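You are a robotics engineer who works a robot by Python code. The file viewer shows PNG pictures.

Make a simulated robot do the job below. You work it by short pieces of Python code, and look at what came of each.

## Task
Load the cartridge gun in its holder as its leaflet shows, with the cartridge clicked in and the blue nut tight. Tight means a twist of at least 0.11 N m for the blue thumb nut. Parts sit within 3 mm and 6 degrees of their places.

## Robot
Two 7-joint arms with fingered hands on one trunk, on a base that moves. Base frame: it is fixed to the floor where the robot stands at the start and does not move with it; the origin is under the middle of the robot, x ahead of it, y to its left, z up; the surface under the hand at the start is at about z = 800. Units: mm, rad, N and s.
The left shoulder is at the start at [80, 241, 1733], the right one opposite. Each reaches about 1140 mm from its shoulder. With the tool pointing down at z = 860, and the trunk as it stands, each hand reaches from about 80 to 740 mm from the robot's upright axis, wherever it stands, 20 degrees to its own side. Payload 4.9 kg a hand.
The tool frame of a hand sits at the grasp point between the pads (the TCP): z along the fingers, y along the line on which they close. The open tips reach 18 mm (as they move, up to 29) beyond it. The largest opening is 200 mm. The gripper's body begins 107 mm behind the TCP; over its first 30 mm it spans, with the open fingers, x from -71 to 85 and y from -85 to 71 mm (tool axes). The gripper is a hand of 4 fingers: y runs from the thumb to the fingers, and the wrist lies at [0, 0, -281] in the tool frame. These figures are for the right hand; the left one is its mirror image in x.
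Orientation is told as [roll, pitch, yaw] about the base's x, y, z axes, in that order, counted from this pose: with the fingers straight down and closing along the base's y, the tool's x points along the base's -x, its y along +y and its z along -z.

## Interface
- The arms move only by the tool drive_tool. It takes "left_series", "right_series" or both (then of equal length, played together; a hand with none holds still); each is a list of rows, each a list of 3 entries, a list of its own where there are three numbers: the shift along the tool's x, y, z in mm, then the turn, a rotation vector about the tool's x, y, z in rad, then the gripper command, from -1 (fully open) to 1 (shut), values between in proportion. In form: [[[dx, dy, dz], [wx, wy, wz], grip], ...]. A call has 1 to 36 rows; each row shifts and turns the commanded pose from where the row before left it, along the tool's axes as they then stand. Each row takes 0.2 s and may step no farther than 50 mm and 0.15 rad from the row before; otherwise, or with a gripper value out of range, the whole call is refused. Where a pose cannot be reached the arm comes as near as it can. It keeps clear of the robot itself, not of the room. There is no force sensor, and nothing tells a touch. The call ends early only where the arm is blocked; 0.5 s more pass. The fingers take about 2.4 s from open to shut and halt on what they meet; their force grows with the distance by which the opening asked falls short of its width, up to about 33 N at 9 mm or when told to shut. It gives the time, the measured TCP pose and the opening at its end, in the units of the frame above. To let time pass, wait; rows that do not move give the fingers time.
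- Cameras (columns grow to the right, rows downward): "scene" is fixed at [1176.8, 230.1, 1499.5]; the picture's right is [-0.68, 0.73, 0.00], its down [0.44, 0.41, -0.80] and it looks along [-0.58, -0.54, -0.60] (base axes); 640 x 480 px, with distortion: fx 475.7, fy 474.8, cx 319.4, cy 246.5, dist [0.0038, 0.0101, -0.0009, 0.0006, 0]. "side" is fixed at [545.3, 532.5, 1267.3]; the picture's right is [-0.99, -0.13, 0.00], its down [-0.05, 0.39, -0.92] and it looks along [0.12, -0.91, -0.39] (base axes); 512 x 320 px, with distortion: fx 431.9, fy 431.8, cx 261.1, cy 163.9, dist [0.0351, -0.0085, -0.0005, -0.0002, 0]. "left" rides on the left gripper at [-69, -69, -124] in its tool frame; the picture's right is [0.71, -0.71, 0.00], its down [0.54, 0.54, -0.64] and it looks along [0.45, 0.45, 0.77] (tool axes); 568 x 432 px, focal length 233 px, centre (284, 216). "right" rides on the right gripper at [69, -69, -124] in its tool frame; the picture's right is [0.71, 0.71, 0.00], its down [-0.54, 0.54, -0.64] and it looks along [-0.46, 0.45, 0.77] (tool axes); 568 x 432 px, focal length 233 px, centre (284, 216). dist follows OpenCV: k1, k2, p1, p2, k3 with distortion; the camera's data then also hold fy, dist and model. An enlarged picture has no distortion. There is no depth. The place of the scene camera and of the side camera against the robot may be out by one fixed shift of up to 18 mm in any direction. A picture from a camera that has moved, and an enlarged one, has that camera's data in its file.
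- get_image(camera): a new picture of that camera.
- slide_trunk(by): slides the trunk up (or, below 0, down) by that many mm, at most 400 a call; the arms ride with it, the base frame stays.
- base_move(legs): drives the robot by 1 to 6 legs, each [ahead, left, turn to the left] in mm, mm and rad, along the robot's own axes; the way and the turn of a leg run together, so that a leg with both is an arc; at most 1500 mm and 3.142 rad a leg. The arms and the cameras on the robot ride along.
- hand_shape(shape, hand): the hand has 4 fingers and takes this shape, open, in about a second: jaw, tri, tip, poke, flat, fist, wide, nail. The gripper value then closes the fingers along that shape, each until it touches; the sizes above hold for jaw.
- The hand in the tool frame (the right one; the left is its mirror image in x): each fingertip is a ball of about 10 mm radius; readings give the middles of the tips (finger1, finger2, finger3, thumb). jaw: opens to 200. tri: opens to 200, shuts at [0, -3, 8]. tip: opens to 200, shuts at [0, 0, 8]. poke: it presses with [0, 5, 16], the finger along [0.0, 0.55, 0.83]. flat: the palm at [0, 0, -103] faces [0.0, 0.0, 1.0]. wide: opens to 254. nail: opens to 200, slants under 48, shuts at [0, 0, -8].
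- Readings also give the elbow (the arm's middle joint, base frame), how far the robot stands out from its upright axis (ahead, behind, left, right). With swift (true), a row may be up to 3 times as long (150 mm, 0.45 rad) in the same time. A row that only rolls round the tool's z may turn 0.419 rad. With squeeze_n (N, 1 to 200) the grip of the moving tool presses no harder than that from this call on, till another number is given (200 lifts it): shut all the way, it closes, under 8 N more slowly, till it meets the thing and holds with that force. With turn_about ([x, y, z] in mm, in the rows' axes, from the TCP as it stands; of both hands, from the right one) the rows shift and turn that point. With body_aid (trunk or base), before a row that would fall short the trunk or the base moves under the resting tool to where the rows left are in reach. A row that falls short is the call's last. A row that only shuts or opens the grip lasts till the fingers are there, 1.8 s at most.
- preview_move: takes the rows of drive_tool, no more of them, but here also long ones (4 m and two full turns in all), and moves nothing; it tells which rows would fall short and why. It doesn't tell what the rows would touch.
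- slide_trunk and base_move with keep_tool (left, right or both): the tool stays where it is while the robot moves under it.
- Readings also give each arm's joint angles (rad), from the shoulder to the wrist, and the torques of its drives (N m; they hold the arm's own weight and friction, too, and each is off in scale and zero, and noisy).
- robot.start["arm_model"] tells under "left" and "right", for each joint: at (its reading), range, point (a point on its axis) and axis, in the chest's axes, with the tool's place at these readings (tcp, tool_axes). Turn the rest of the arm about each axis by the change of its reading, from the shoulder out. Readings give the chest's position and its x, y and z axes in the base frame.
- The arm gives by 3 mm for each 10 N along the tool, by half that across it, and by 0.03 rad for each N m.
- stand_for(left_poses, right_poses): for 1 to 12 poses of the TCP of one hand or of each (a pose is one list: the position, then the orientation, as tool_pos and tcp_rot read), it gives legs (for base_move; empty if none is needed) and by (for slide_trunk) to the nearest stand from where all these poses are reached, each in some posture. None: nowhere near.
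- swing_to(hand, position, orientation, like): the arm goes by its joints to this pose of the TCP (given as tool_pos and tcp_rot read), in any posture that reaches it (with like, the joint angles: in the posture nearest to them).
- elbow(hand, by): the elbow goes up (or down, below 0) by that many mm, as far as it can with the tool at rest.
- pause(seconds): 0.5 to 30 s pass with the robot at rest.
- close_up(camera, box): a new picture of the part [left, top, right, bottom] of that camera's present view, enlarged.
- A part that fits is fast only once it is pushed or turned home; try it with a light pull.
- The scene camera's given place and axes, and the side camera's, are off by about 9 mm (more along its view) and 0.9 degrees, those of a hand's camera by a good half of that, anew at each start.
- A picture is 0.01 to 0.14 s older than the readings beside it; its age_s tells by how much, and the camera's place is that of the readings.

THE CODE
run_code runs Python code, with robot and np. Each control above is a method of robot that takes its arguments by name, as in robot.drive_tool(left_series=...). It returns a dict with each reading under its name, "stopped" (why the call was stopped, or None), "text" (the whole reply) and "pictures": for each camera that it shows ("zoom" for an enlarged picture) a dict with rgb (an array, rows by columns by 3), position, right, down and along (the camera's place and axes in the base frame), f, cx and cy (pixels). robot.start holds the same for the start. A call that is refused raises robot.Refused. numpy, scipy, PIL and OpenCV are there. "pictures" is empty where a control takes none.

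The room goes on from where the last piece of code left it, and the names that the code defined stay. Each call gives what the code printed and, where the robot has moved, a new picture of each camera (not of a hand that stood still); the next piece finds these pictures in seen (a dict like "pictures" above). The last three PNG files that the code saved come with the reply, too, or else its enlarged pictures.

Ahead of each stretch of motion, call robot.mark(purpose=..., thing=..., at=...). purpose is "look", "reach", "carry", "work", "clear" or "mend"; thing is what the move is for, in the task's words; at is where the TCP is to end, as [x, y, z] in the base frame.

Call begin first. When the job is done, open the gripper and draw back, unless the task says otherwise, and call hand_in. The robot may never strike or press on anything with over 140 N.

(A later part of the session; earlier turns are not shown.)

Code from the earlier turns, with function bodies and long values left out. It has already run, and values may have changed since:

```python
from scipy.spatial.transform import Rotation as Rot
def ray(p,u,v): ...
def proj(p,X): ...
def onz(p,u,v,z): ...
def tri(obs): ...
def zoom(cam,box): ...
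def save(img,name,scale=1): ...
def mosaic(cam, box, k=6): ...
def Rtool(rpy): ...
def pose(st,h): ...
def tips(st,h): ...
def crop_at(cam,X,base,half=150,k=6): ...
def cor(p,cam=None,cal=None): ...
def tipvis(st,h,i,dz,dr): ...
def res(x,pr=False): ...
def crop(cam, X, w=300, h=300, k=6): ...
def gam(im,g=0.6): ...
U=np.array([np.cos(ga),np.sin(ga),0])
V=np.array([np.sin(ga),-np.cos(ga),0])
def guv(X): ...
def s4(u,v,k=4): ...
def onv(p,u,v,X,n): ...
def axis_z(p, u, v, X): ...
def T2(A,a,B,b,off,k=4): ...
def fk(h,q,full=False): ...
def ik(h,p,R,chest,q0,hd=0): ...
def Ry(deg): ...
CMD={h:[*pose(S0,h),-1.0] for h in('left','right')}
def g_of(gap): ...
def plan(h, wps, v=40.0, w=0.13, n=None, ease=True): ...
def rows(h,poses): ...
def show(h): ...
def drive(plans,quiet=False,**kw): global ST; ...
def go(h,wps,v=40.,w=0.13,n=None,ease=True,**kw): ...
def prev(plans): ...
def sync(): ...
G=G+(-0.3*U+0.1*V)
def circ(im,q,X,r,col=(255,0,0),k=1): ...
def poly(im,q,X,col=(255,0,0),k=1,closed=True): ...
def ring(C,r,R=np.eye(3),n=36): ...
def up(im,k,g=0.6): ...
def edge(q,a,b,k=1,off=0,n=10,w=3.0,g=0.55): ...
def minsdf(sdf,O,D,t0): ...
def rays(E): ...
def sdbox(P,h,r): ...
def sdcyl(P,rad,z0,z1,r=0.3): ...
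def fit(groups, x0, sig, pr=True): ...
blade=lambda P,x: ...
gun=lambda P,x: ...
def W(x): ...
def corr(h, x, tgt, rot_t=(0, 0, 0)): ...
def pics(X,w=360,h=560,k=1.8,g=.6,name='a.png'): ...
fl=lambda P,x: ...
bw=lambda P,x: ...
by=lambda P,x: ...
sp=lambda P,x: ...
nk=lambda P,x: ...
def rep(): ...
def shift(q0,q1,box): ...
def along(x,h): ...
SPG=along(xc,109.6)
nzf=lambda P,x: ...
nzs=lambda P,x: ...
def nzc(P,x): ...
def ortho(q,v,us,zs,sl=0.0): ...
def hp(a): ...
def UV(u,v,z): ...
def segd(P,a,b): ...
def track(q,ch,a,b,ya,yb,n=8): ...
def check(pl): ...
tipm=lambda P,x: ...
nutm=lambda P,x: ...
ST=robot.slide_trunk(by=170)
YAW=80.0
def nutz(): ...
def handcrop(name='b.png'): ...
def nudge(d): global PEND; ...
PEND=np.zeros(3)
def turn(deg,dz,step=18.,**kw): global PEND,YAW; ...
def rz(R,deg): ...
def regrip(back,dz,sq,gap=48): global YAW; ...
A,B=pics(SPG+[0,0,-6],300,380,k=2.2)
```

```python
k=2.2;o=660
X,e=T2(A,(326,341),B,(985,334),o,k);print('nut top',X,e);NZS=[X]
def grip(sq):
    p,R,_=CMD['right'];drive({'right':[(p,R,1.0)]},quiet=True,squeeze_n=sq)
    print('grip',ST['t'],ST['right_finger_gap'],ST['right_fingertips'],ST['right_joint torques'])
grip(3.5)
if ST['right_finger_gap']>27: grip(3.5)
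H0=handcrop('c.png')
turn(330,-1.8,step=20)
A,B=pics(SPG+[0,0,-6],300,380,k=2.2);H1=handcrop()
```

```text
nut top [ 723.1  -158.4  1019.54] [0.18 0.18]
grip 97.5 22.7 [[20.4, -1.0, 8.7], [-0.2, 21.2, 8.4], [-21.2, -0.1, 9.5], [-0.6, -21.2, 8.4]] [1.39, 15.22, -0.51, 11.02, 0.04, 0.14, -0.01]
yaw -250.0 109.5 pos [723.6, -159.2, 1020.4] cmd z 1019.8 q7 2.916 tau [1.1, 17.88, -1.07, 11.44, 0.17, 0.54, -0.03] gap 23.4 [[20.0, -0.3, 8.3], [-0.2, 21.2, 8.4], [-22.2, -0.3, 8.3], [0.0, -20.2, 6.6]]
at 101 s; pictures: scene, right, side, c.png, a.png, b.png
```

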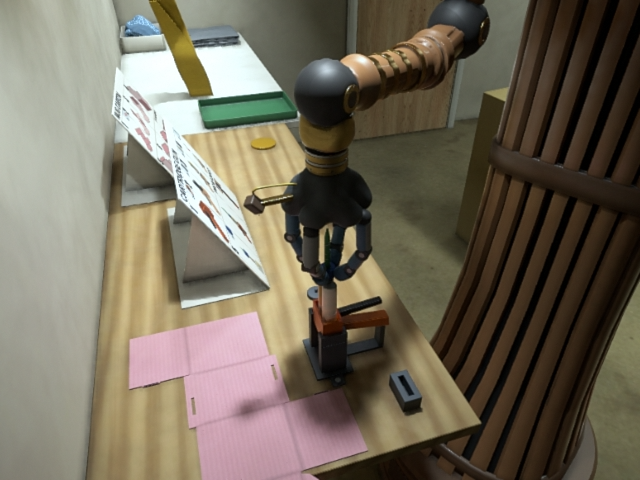

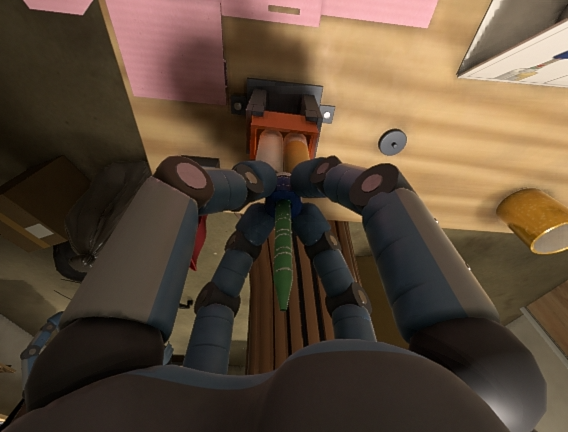

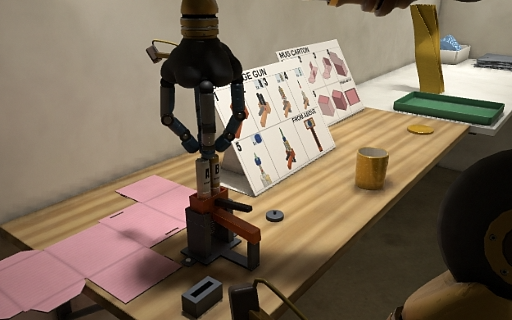

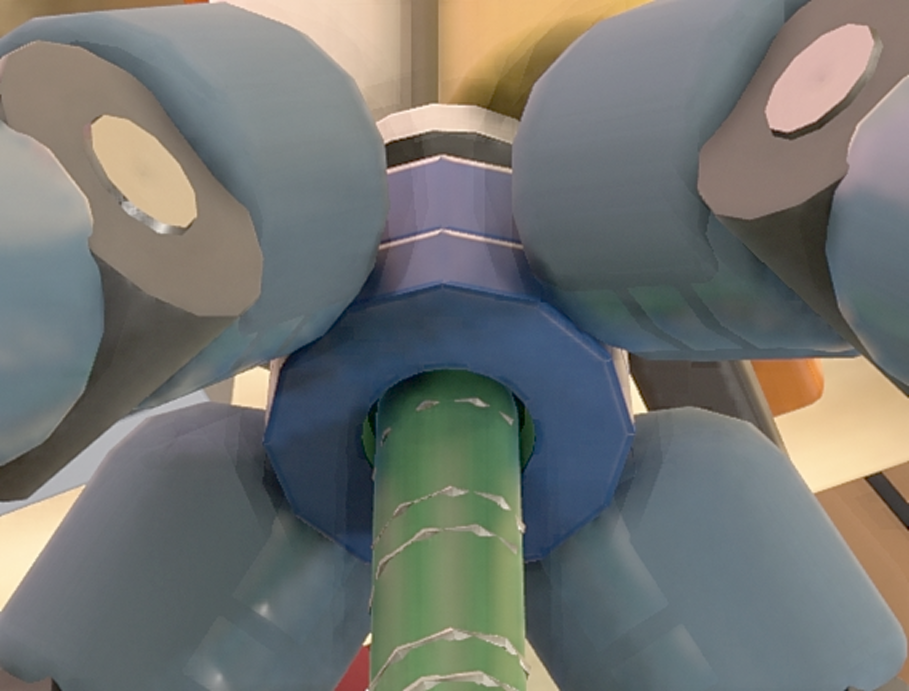

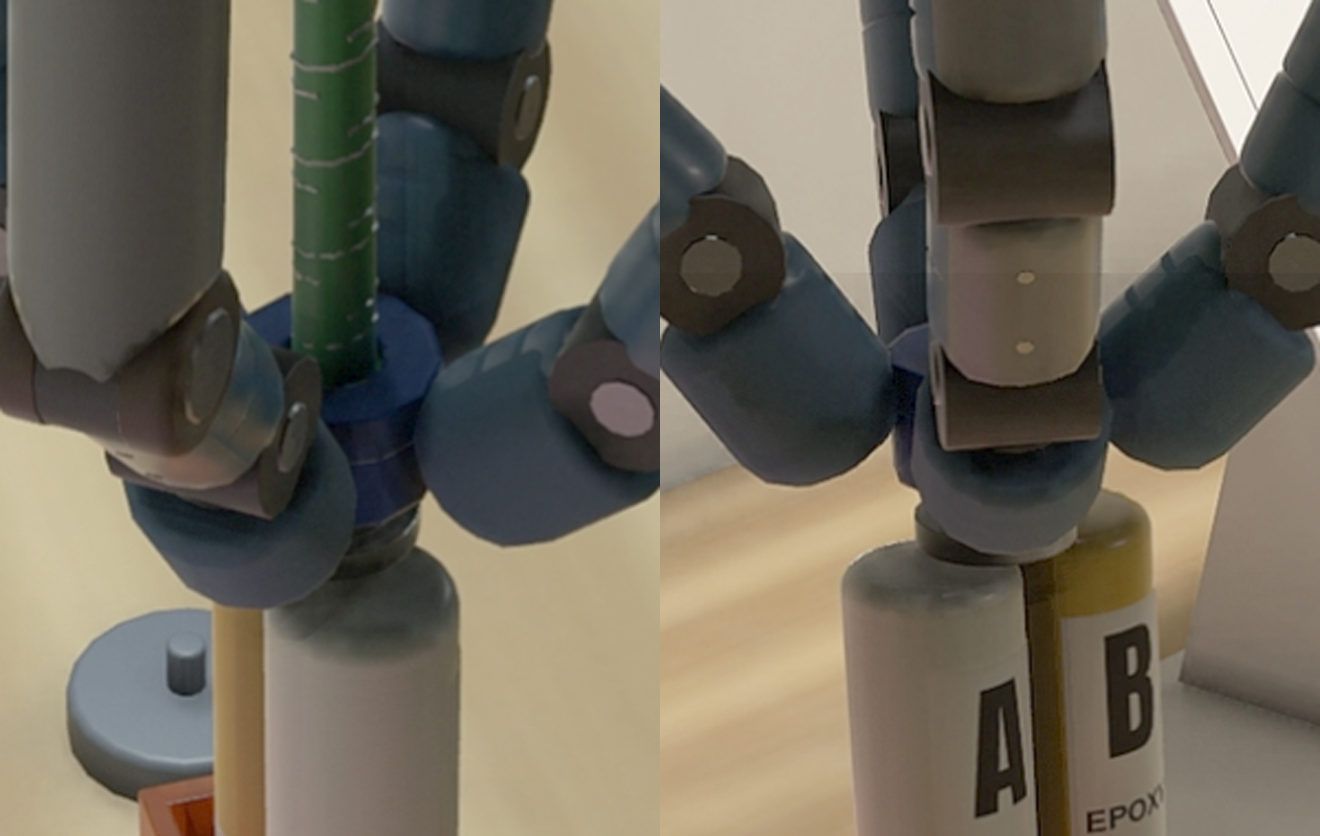

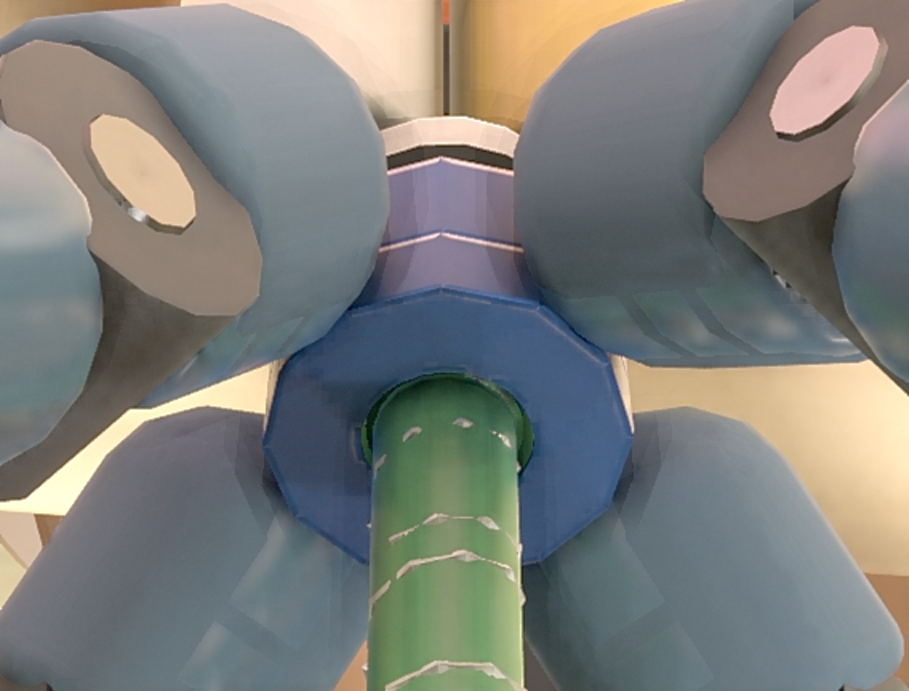

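```python
regrip(330,0,3.5)
A,B=pics(SPG+[0,0,-6],300,380,k=2.2,name='d.png')
grip(3.5)
if ST['right_finger_gap']>27: grip(3.5)
H0=handcrop('c.png')
turn(330,-1.8,step=20)
H1=handcrop()
```

```text
back 80.0 [725.3, -159.3, 1020.5] -2.806 48.5 [[34.2, -0.7, 7.2], [-0.1, 34.1, 8.1], [-34.2, 0.0, 8.3], [0.5, -34.1, 8.4]] [1.65, 14.77, -0.81, 11.43, 0.16, 0.22, 0.04]
grip 107.9 20.7 [[20.1, 0.6, 9.3], [-1.8, 22.2, 8.2], [-21.1, 0.7, 8.8], [-0.1, -20.9, 7.7]] [0.7, 14.68, -0.67, 10.61, -0.12, 0.3, 0.06]
yaw -250.0 110.1 pos [723.4, -158.8, 1018.6] cmd z 1018.0 q7 2.915 tau [1.23, 17.19, -1.14, 11.01, -0.25, 0.16, -0.04] gap 22.0 [[20.1, -1.0, 8.6], [-0.9, 21.1, 7.7], [-21.1, 0.7, 8.8], [-0.1, -20.9, 7.7]]
at 112 s; pictures: scene, side, d.png, c.png, b.png
```

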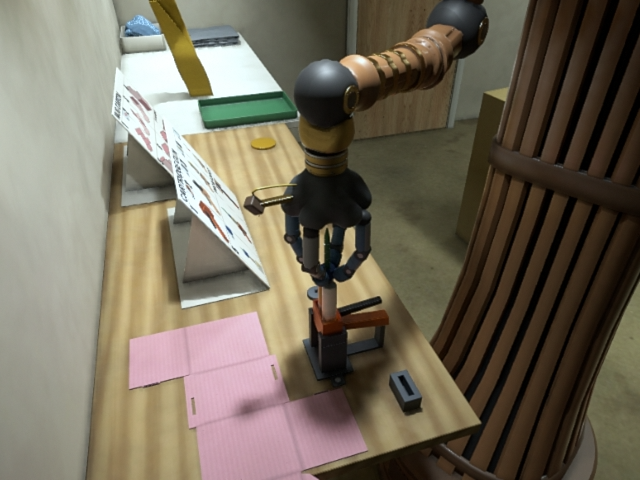

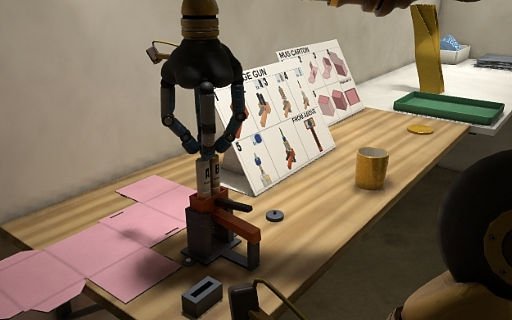

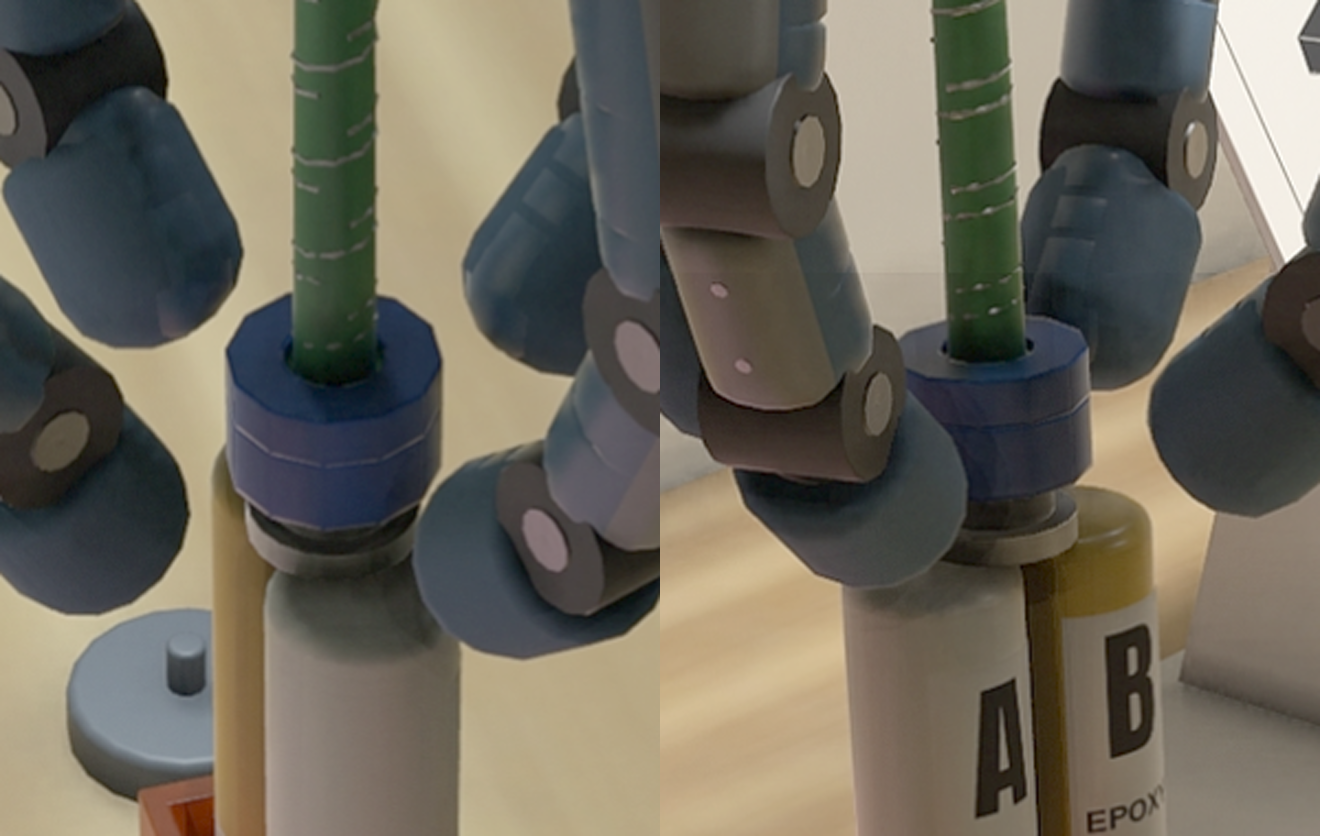

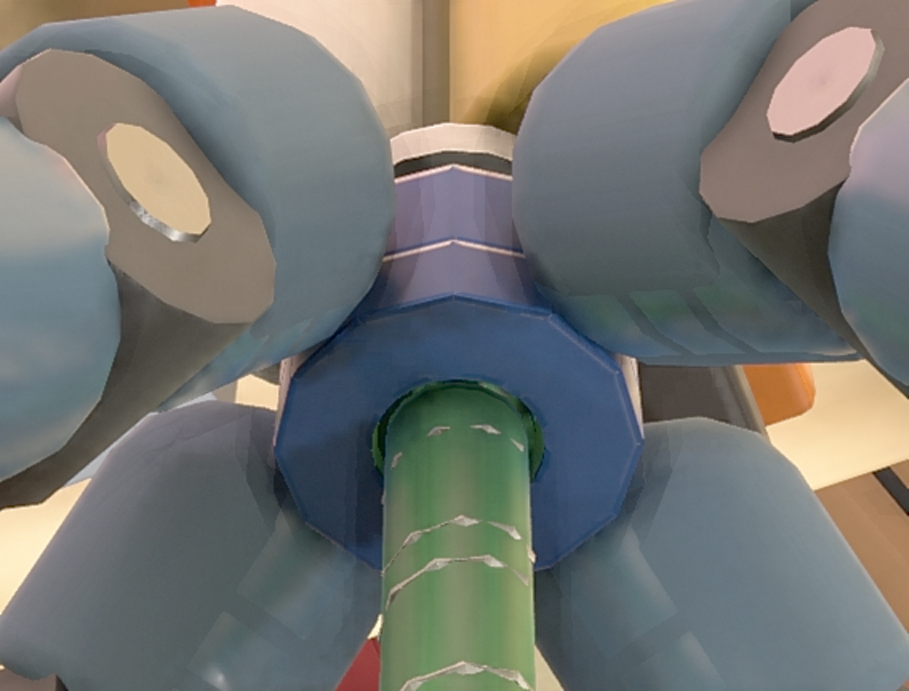

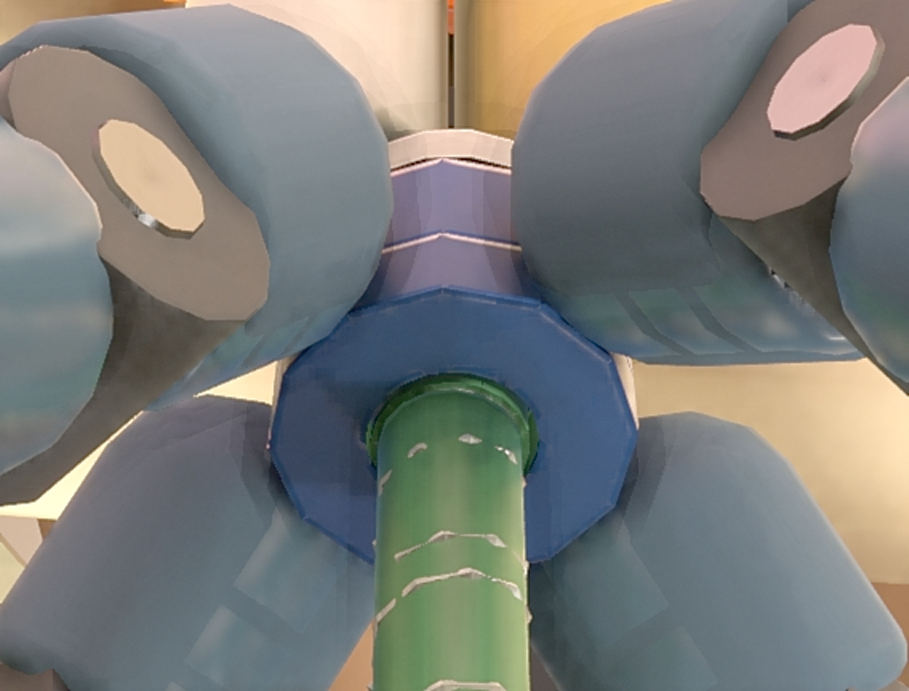

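```python
def tq(n=8):
    global ST
    v=[]
    for i in range(n):
        ST=robot.pause(seconds=0.5);v.append(ST['right_joint torques'][6])
    v=np.array(v);print('tau7',v,'mean',v.mean().round(3),'+-',(v.std(ddof=1)/np.sqrt(n)).round(3));return v.mean()
tq(6)
regrip(210,0,10)
T0=tq(8)
A,B=pics(SPG+[0,0,-6],300,380,k=2.2);H1=handcrop()
```

```text
tau7 [-0.03  0.08 -0.01  0.    0.05  0.01] mean 0.017 +- 0.017
back -40.0 [724.2, -160.7, 1019.8] -0.73 48.2 [[34.3, 0.0, 8.1], [-1.4, 33.5, 7.7], [-33.6, 0.0, 8.5], [-0.2, -33.3, 7.7]] [0.41, 16.68, -1.2, 10.5, -0.03, 0.05, 0.0]
tau7 [ 0.15  0.05  0.01  0.01  0.01  0.01 -0.01 -0.04] mean 0.024 +- 0.02
at 124 s; pictures: scene, right, side, a.png, b.png
```

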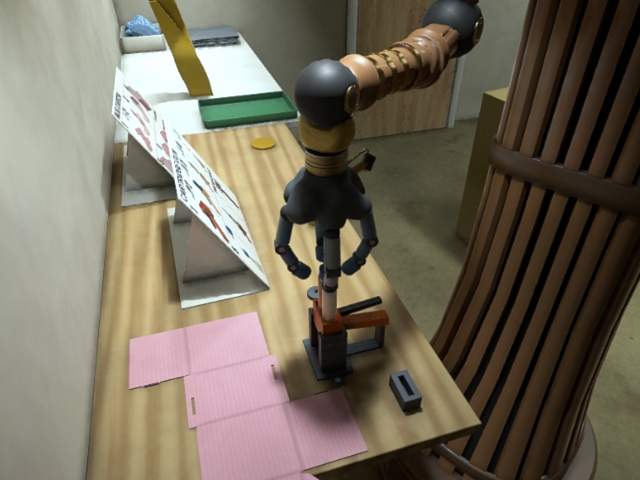

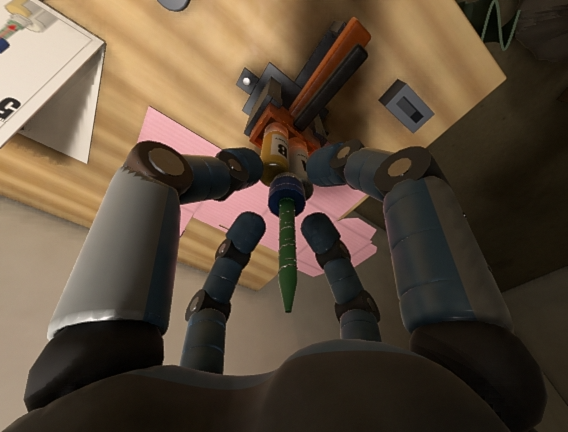

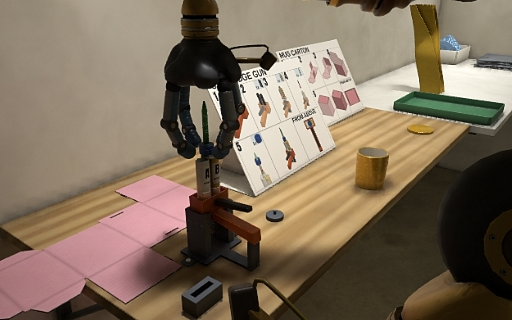

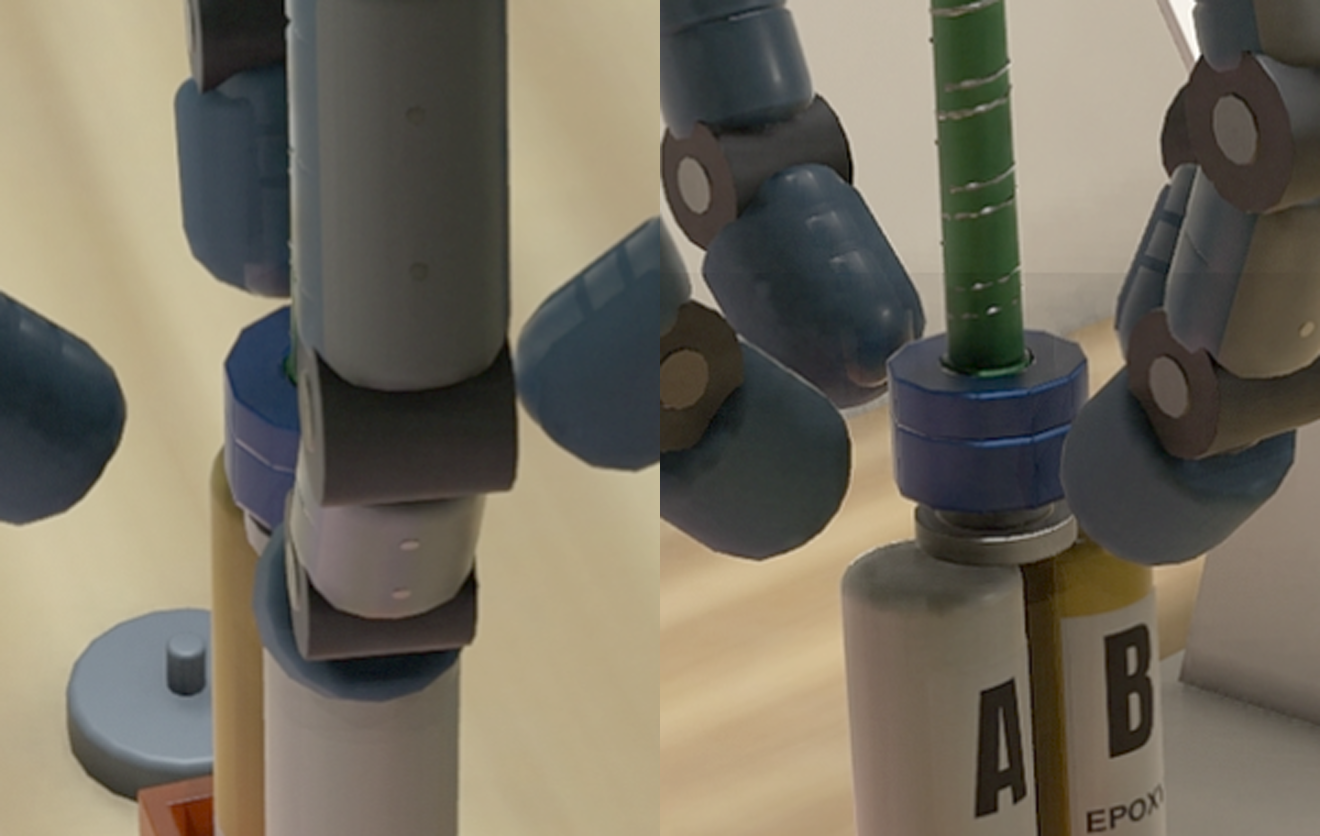

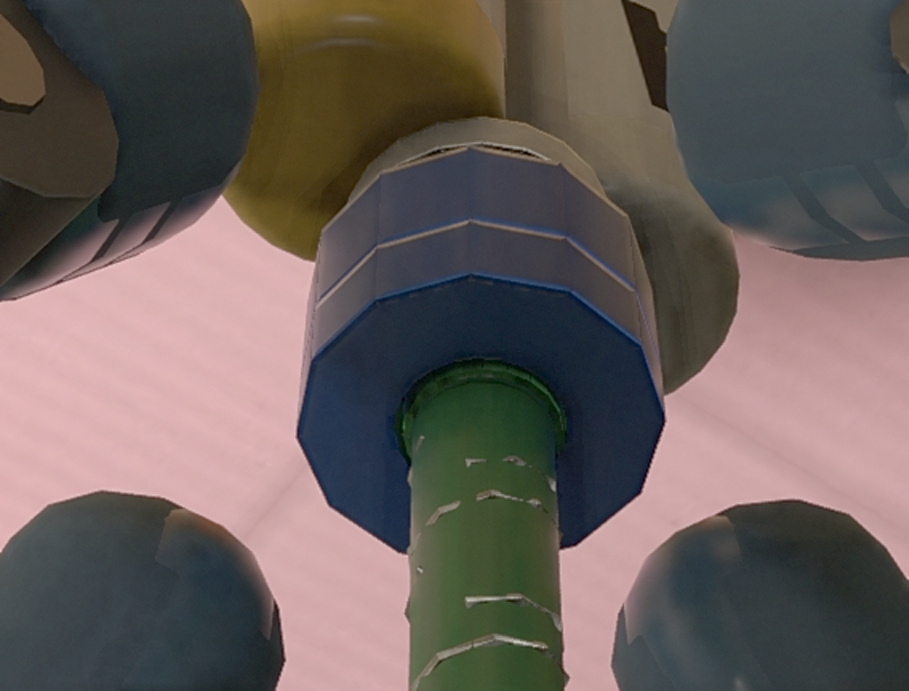

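```python
p,R,g=CMD['right'];p=p+[-0.4,1.3,-0.5]
drive({'right':[(p,R,g_of(42)),(p,R,1.0)]},squeeze_n=8)
def nutangle(z):
    # turn of the nut in the hand picture from its two side corners
    return z
H0=handcrop('c.png');T0=0.017
log=[]
for i in range(4):
    turn(25,-0.14,step=13)
    t=tq(4)-T0;log.append((YAW,t))
    if abs(t)>0.06: break
print(log)
H1=handcrop()
```

```text
right pos [ 723.  -158.8 1018.9] rpy deg [  0.    -0.06 -40.16] err [-1.21 -0.    1.39] [-0.04 -0.04 -0.16] gap 22.5
  tips [[21.0, -0.7, 8.4], [0.0, 19.5, 8.4], [-21.7, 0.4, 7.9], [-0.5, -20.4, 8.4]] 
  q [-0.337, -0.113, 0.188, 1.773, 0.021, -1.662, -0.719] tau [1.11, 16.82, -0.72, 10.73, -0.1, -0.04, -0.02] stopped None t 125.3
yaw -65.0 -65.1 pos [723.0, -158.9, 1018.9] cmd z 1017.4 q7 -0.288 tau [1.58, 16.0, -0.14, 11.17, -0.07, -0.3, 0.01] gap 22.8 [[20.3, 0.4, 8.0], [0.0, 19.5, 8.4], [-21.7, 0.4, 7.9], [-0.5, -20.4, 8.4]]
tau7 [-0.03  0.    0.02 -0.03] mean -0.01 +- 0.012
yaw -90.0 -90.2 pos [723.0, -158.7, 1018.8] cmd z 1017.2 q7 0.143 tau [1.56, 17.52, -0.67, 10.73, 0.2, -0.16, -0.07] gap 22.3 [[20.6, -0.2, 7.8], [0.0, 19.5, 8.4], [-21.7, 0.4, 7.9], [-0.5, -20.4, 8.4]]
tau7 [ 0.   -0.01  0.01  0.05] mean 0.012 +- 0.013
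yaw -115.0 -115.3 pos [723.1, -158.5, 1018.7] cmd z 1017.1 q7 0.579 tau [0.12, 17.08, -1.18, 10.82, 0.45, -0.13, -0.02] gap 22.2 [[21.1, -0.9, 8.4], [0.9, 20.0, 7.7], [-21.5, -0.2, 7.9], [-0.5, -20.4, 8.4]]
tau7 [-0.02  0.    0.03  0.09] mean 0.025 +- 0.024
yaw -140.0 -140.0 pos [723.0, -159.0, 1018.5] cmd z 1017.0 q7 1.005 tau [1.56, 17.18, -0.41, 10.76, -0.15, -0.2, 0.2] gap 22.5 [[21.1, -0.9, 8.4], [2.0, 19.5, 8.0], [-19.8, 0.5, 7.3], [-0.5, -20.4, 8.4]]
tau7 [0.09 0.21 0.2  0.23] mean 0.182 +- 0.031
[(-65.0, np.float64(-0.027)), (-90.0, np.float64(-0.0045000000000000005)), (-115.0, np.float64(0.007999999999999997)), (-140.0, np.float64(0.16549999999999998))]
at 137 s; pictures: scene, right, side, c.png, b.png
```

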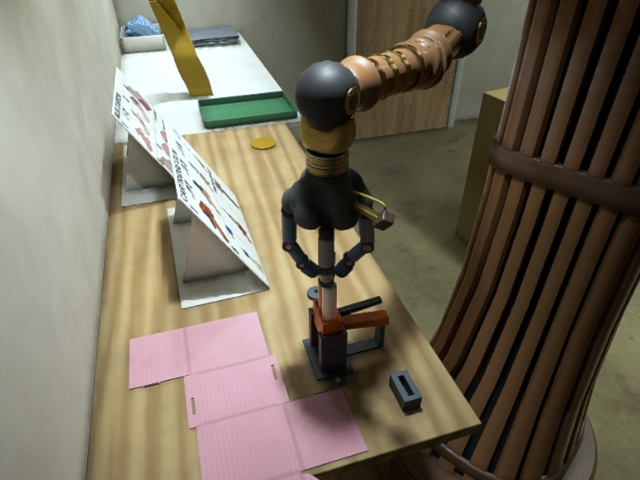

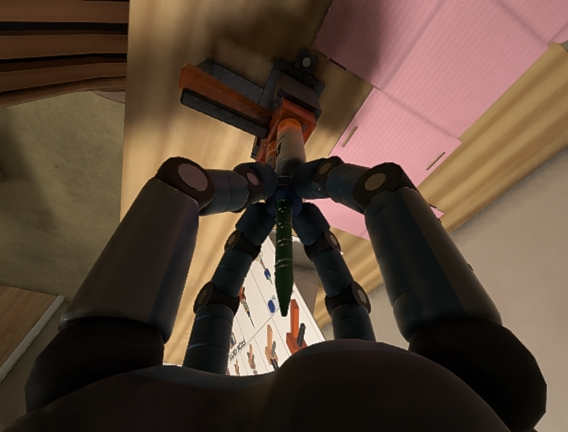

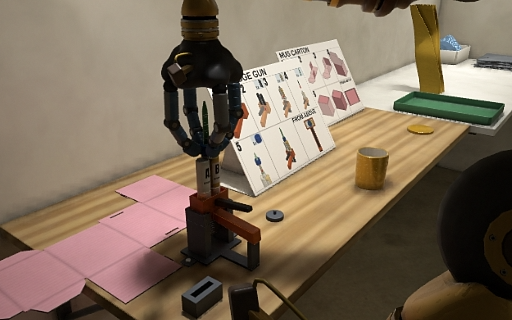

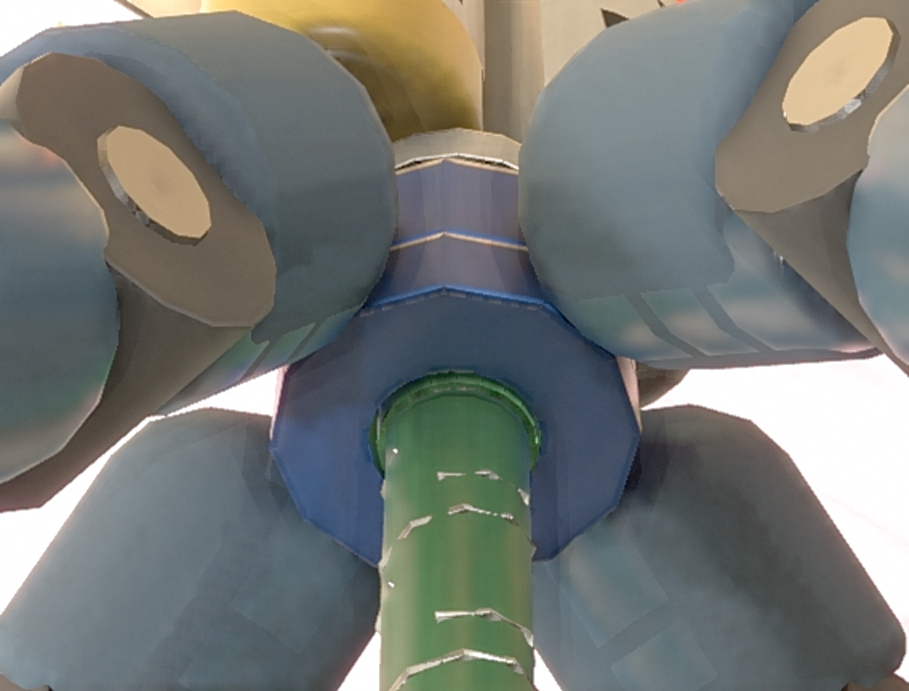

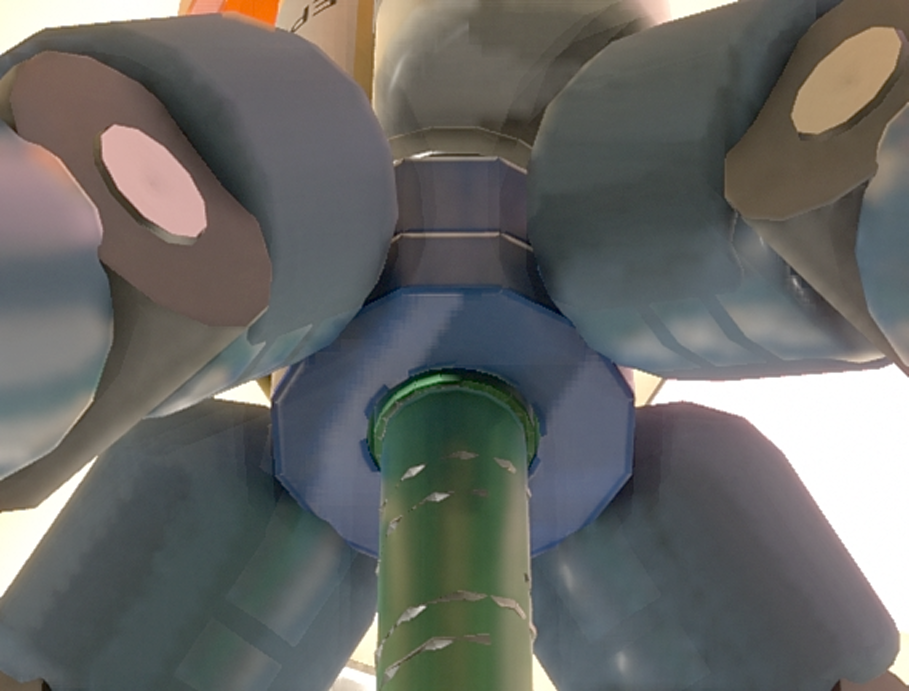

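```python
t=tq(10)-T0;print(t)
A,B=pics(SPG+[0,0,-40],380,560,k=1.7);H2=handcrop()
```

```text
tau7 [0.18 0.21 0.17 0.2  0.16 0.05 0.14 0.08 0.03 0.08] mean 0.13 +- 0.02
0.113
at 142 s; pictures: scene, side, a.png, b.png
```

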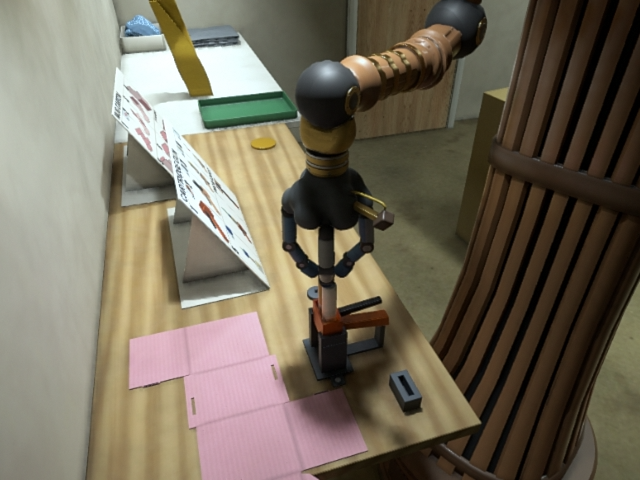

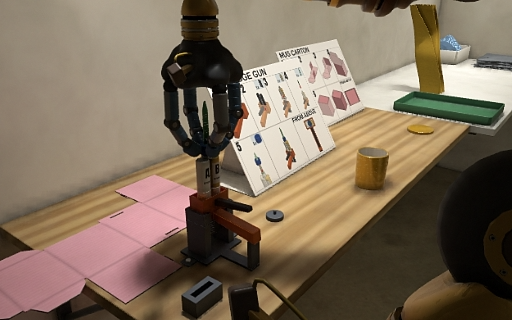

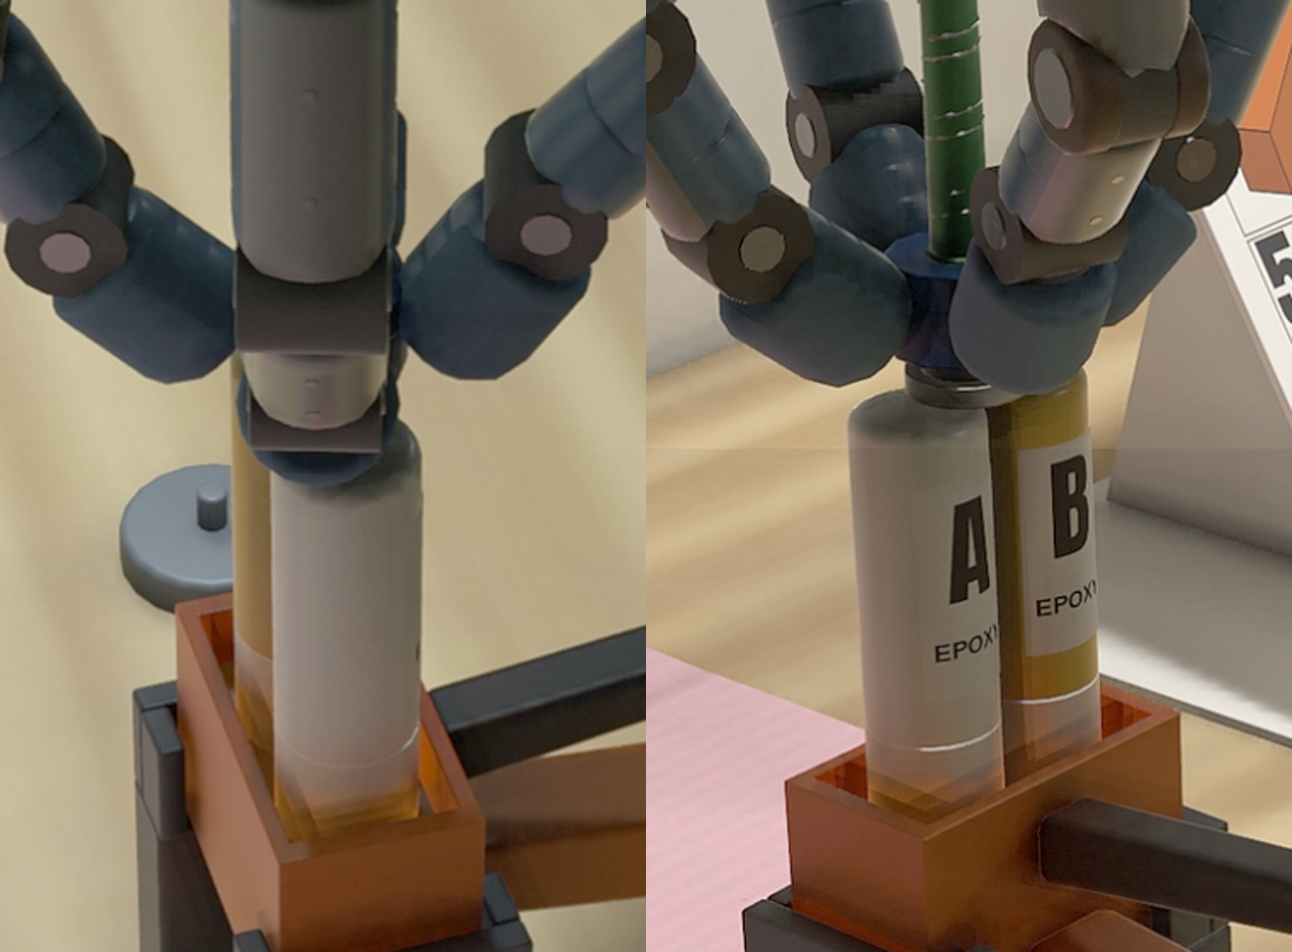

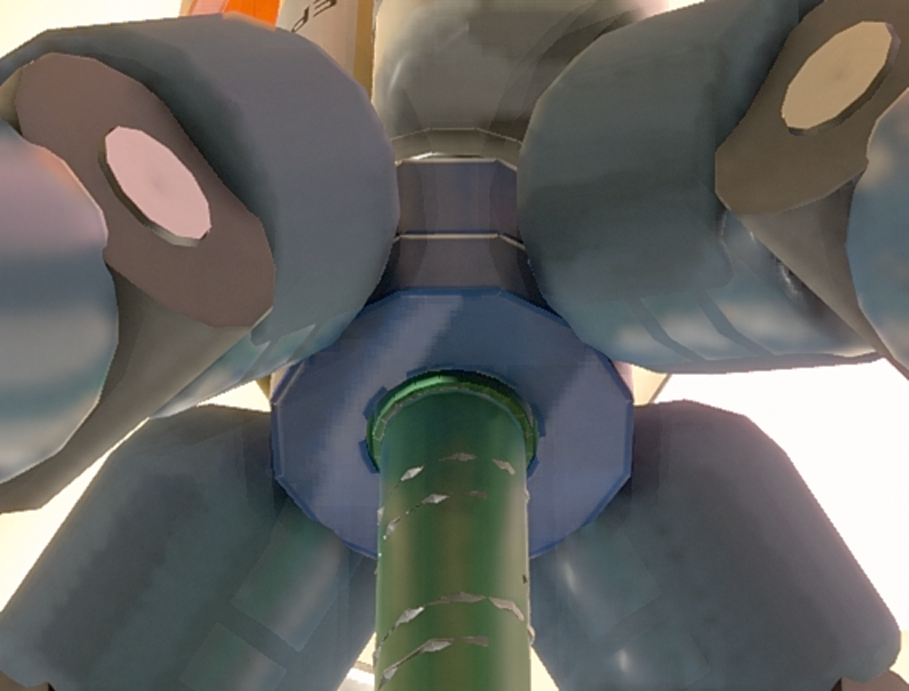

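```python
turn(14,0,step=7,squeeze_n=11)
t=tq(4)-T0;print(t)
H3=handcrop()
```

```text
yaw -154.0 -153.8 pos [723.3, -159.2, 1018.4] cmd z 1017.0 q7 1.244 tau [1.61, 16.07, -0.87, 10.83, -0.25, -0.33, 0.12] gap 22.7 [[20.0, -2.1, 7.1], [1.7, 20.0, 8.1], [-20.2, 1.6, 6.7], [-0.3, -20.1, 7.4]]
tau7 [0.21 0.14 0.2  0.19] mean 0.185 +- 0.016
0.16799999999999998
at 145 s; pictures: scene, right, side, b.png
```

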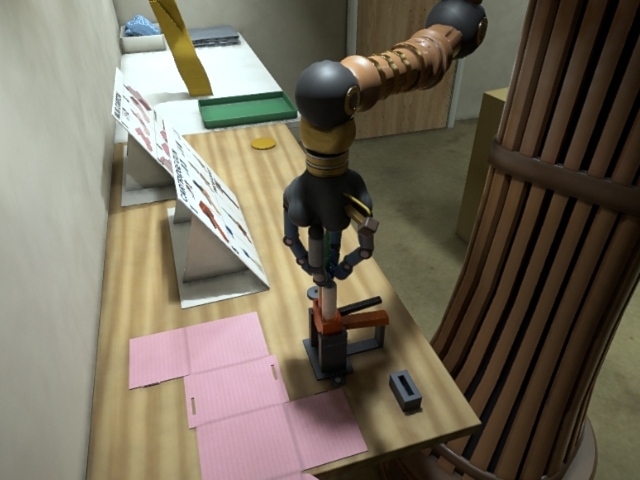

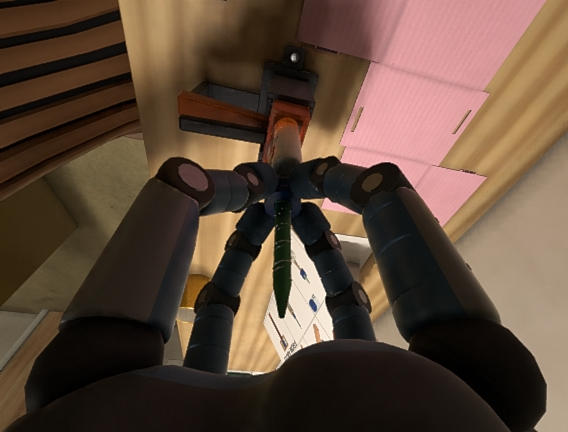

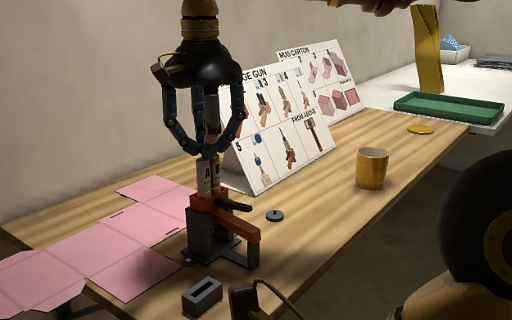

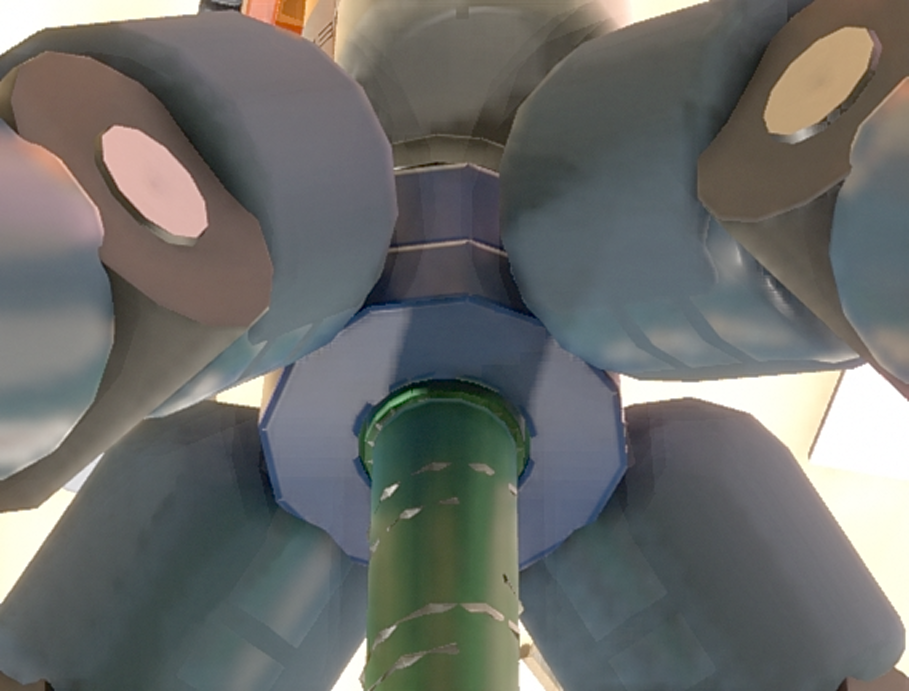

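```python
p,R,_=CMD['right'];p=p.copy()
end=p+[0,0,150]-120*V-90*U
robot.mark(purpose='clear',thing='blue nut',at=[float(x) for x in end])
first=[(p,R,g_of(60))]
sv=list(CMD['right']);CMD['right']=list(first[-1])
pl=first+plan('right',[(p+[0,0,60],None,g_of(84)),(p+[0,0,118],None,g_of(100)),(p+[0,0,142]-35*V-25*U,None,None),(end,None,None)],v=40)
CMD['right']=sv
o_=check(pl);prev({'right':pl})
```

```text
[[  -0.54    2.44 1016.95    0.    203.68  388.07   -1.66    1.24]
 [  -0.54    2.44 1034.36    0.    220.95  398.83   -1.7     1.24]
 [  -0.54    2.44 1067.23    0.    252.34  420.37   -1.78    1.24]
 [  -0.54    2.44 1108.43    0.    288.54  447.96   -1.88    1.24]
 [  -2.2     0.09 1141.17    0.    314.76  469.04   -1.96    1.24]
 [ -25.    -31.82 1158.81    0.03  340.74  482.6    -1.99    1.43]
 [ -46.83  -61.2  1163.48    0.    356.8   495.78   -1.98    1.51]
 [ -67.92  -88.75 1166.06    0.    370.03  509.53   -1.96    1.58]
 [ -82.82 -107.8  1166.85    0.    378.78  519.39   -1.93    1.62]
 [ -90.54 -117.56 1166.95    0.    383.51  524.43   -1.92    1.64]]
every row is in reach
right fingertips at the last pose, as now bent (base frame): [[592.0, -166.0, 1161.0], [584.0, -194.0, 1160.0], [556.0, -184.0, 1160.0], [566.0, -158.0, 1161.0]]
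at 145 s; pictures: scene, side
```

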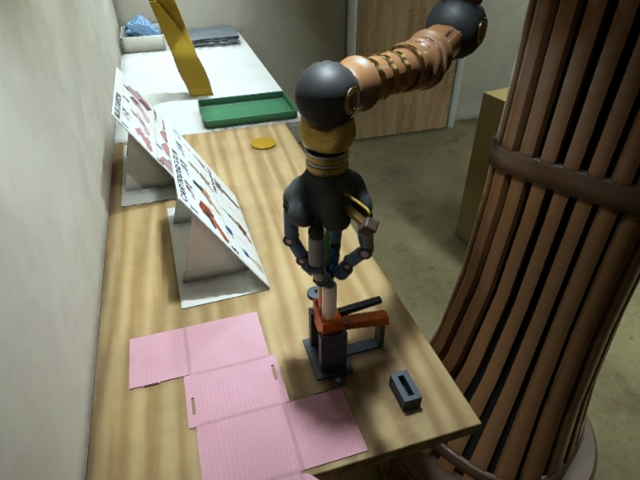

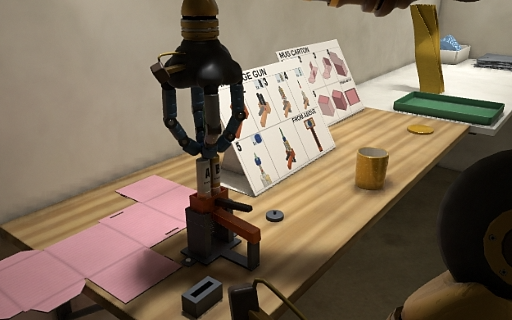

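```python
end=p+[0,0,140]-55*V-130*U
Rt=Rot.from_euler('y',-12,degrees=True).as_matrix()@R
robot.mark(purpose='clear',thing='blue nut',at=[float(x) for x in end])
sv=list(CMD['right']);CMD['right']=list(first[-1])
pl=first+plan('right',[(p+[0,0,60],None,g_of(84)),(p+[0,0,114],None,g_of(100)),(p+[0,0,135]-15*V-35*U,Rot.from_euler('y',-4,degrees=True).as_matrix()@R,None),(end,Rt,None)],v=38)
CMD['right']=sv
o_=check(pl)
drive({'right':pl})
A,B=pics(G+[0,0,30],520,1060,k=1.2,g=.7)
A2=cor(crop('scene',SPG+[0,0,-4],200,220));B2=cor(crop('side',SPG+[0,0,-4],200,220))
save(np.hstack([up(A2['rgb'],3.3),up(B2['rgb'],3.3)]),'b.png')
```

```text
[[  -0.54    2.44 1016.95    0.    203.68  388.07   -1.66    1.24]
 [  -0.54    2.44 1033.48    0.    220.09  398.27   -1.7     1.24]
 [  -0.54    2.44 1064.69    0.    249.98  418.66   -1.77    1.24]
 [  -0.54    2.44 1103.56    0.    284.49  444.78   -1.87    1.24]
 [  -2.24    1.71 1135.59    0.    310.58  465.11   -1.94    1.24]
 [ -35.87  -12.7  1151.99    0.    338.    477.14   -1.91    1.2 ]
 [ -67.95  -26.3  1154.94    0.    354.42  479.84   -1.85    1.17]
 [ -98.38  -39.11 1156.46    0.    369.22  484.19   -1.77    1.14]
 [-119.61  -48.   1156.9     0.    380.98  488.44   -1.72    1.11]
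 [-130.54  -52.56 1156.95    0.    387.46  490.99   -1.69    1.1 ]]
right pos [ 611.  -241.4 1159.4] rpy deg [   5.56   10.54 -153.5 ] err [-0.06  1.79  2.45] [-0.31  0.1  -0.04] gap 99.5
  tips [[59.6, 0.4, 7.9], [0.0, 60.5, 7.9], [-60.1, -0.1, 8.9], [0.1, -60.4, 7.8]] 
  q [-0.175, -0.49, 0.202, 2.382, 0.091, -1.691, 1.143] tau [0.64, 0.39, -0.38, 10.85, 0.06, 0.65, 0.07] stopped None t 148.7
at 149 s; pictures: scene, right, side, a.png, b.png
```

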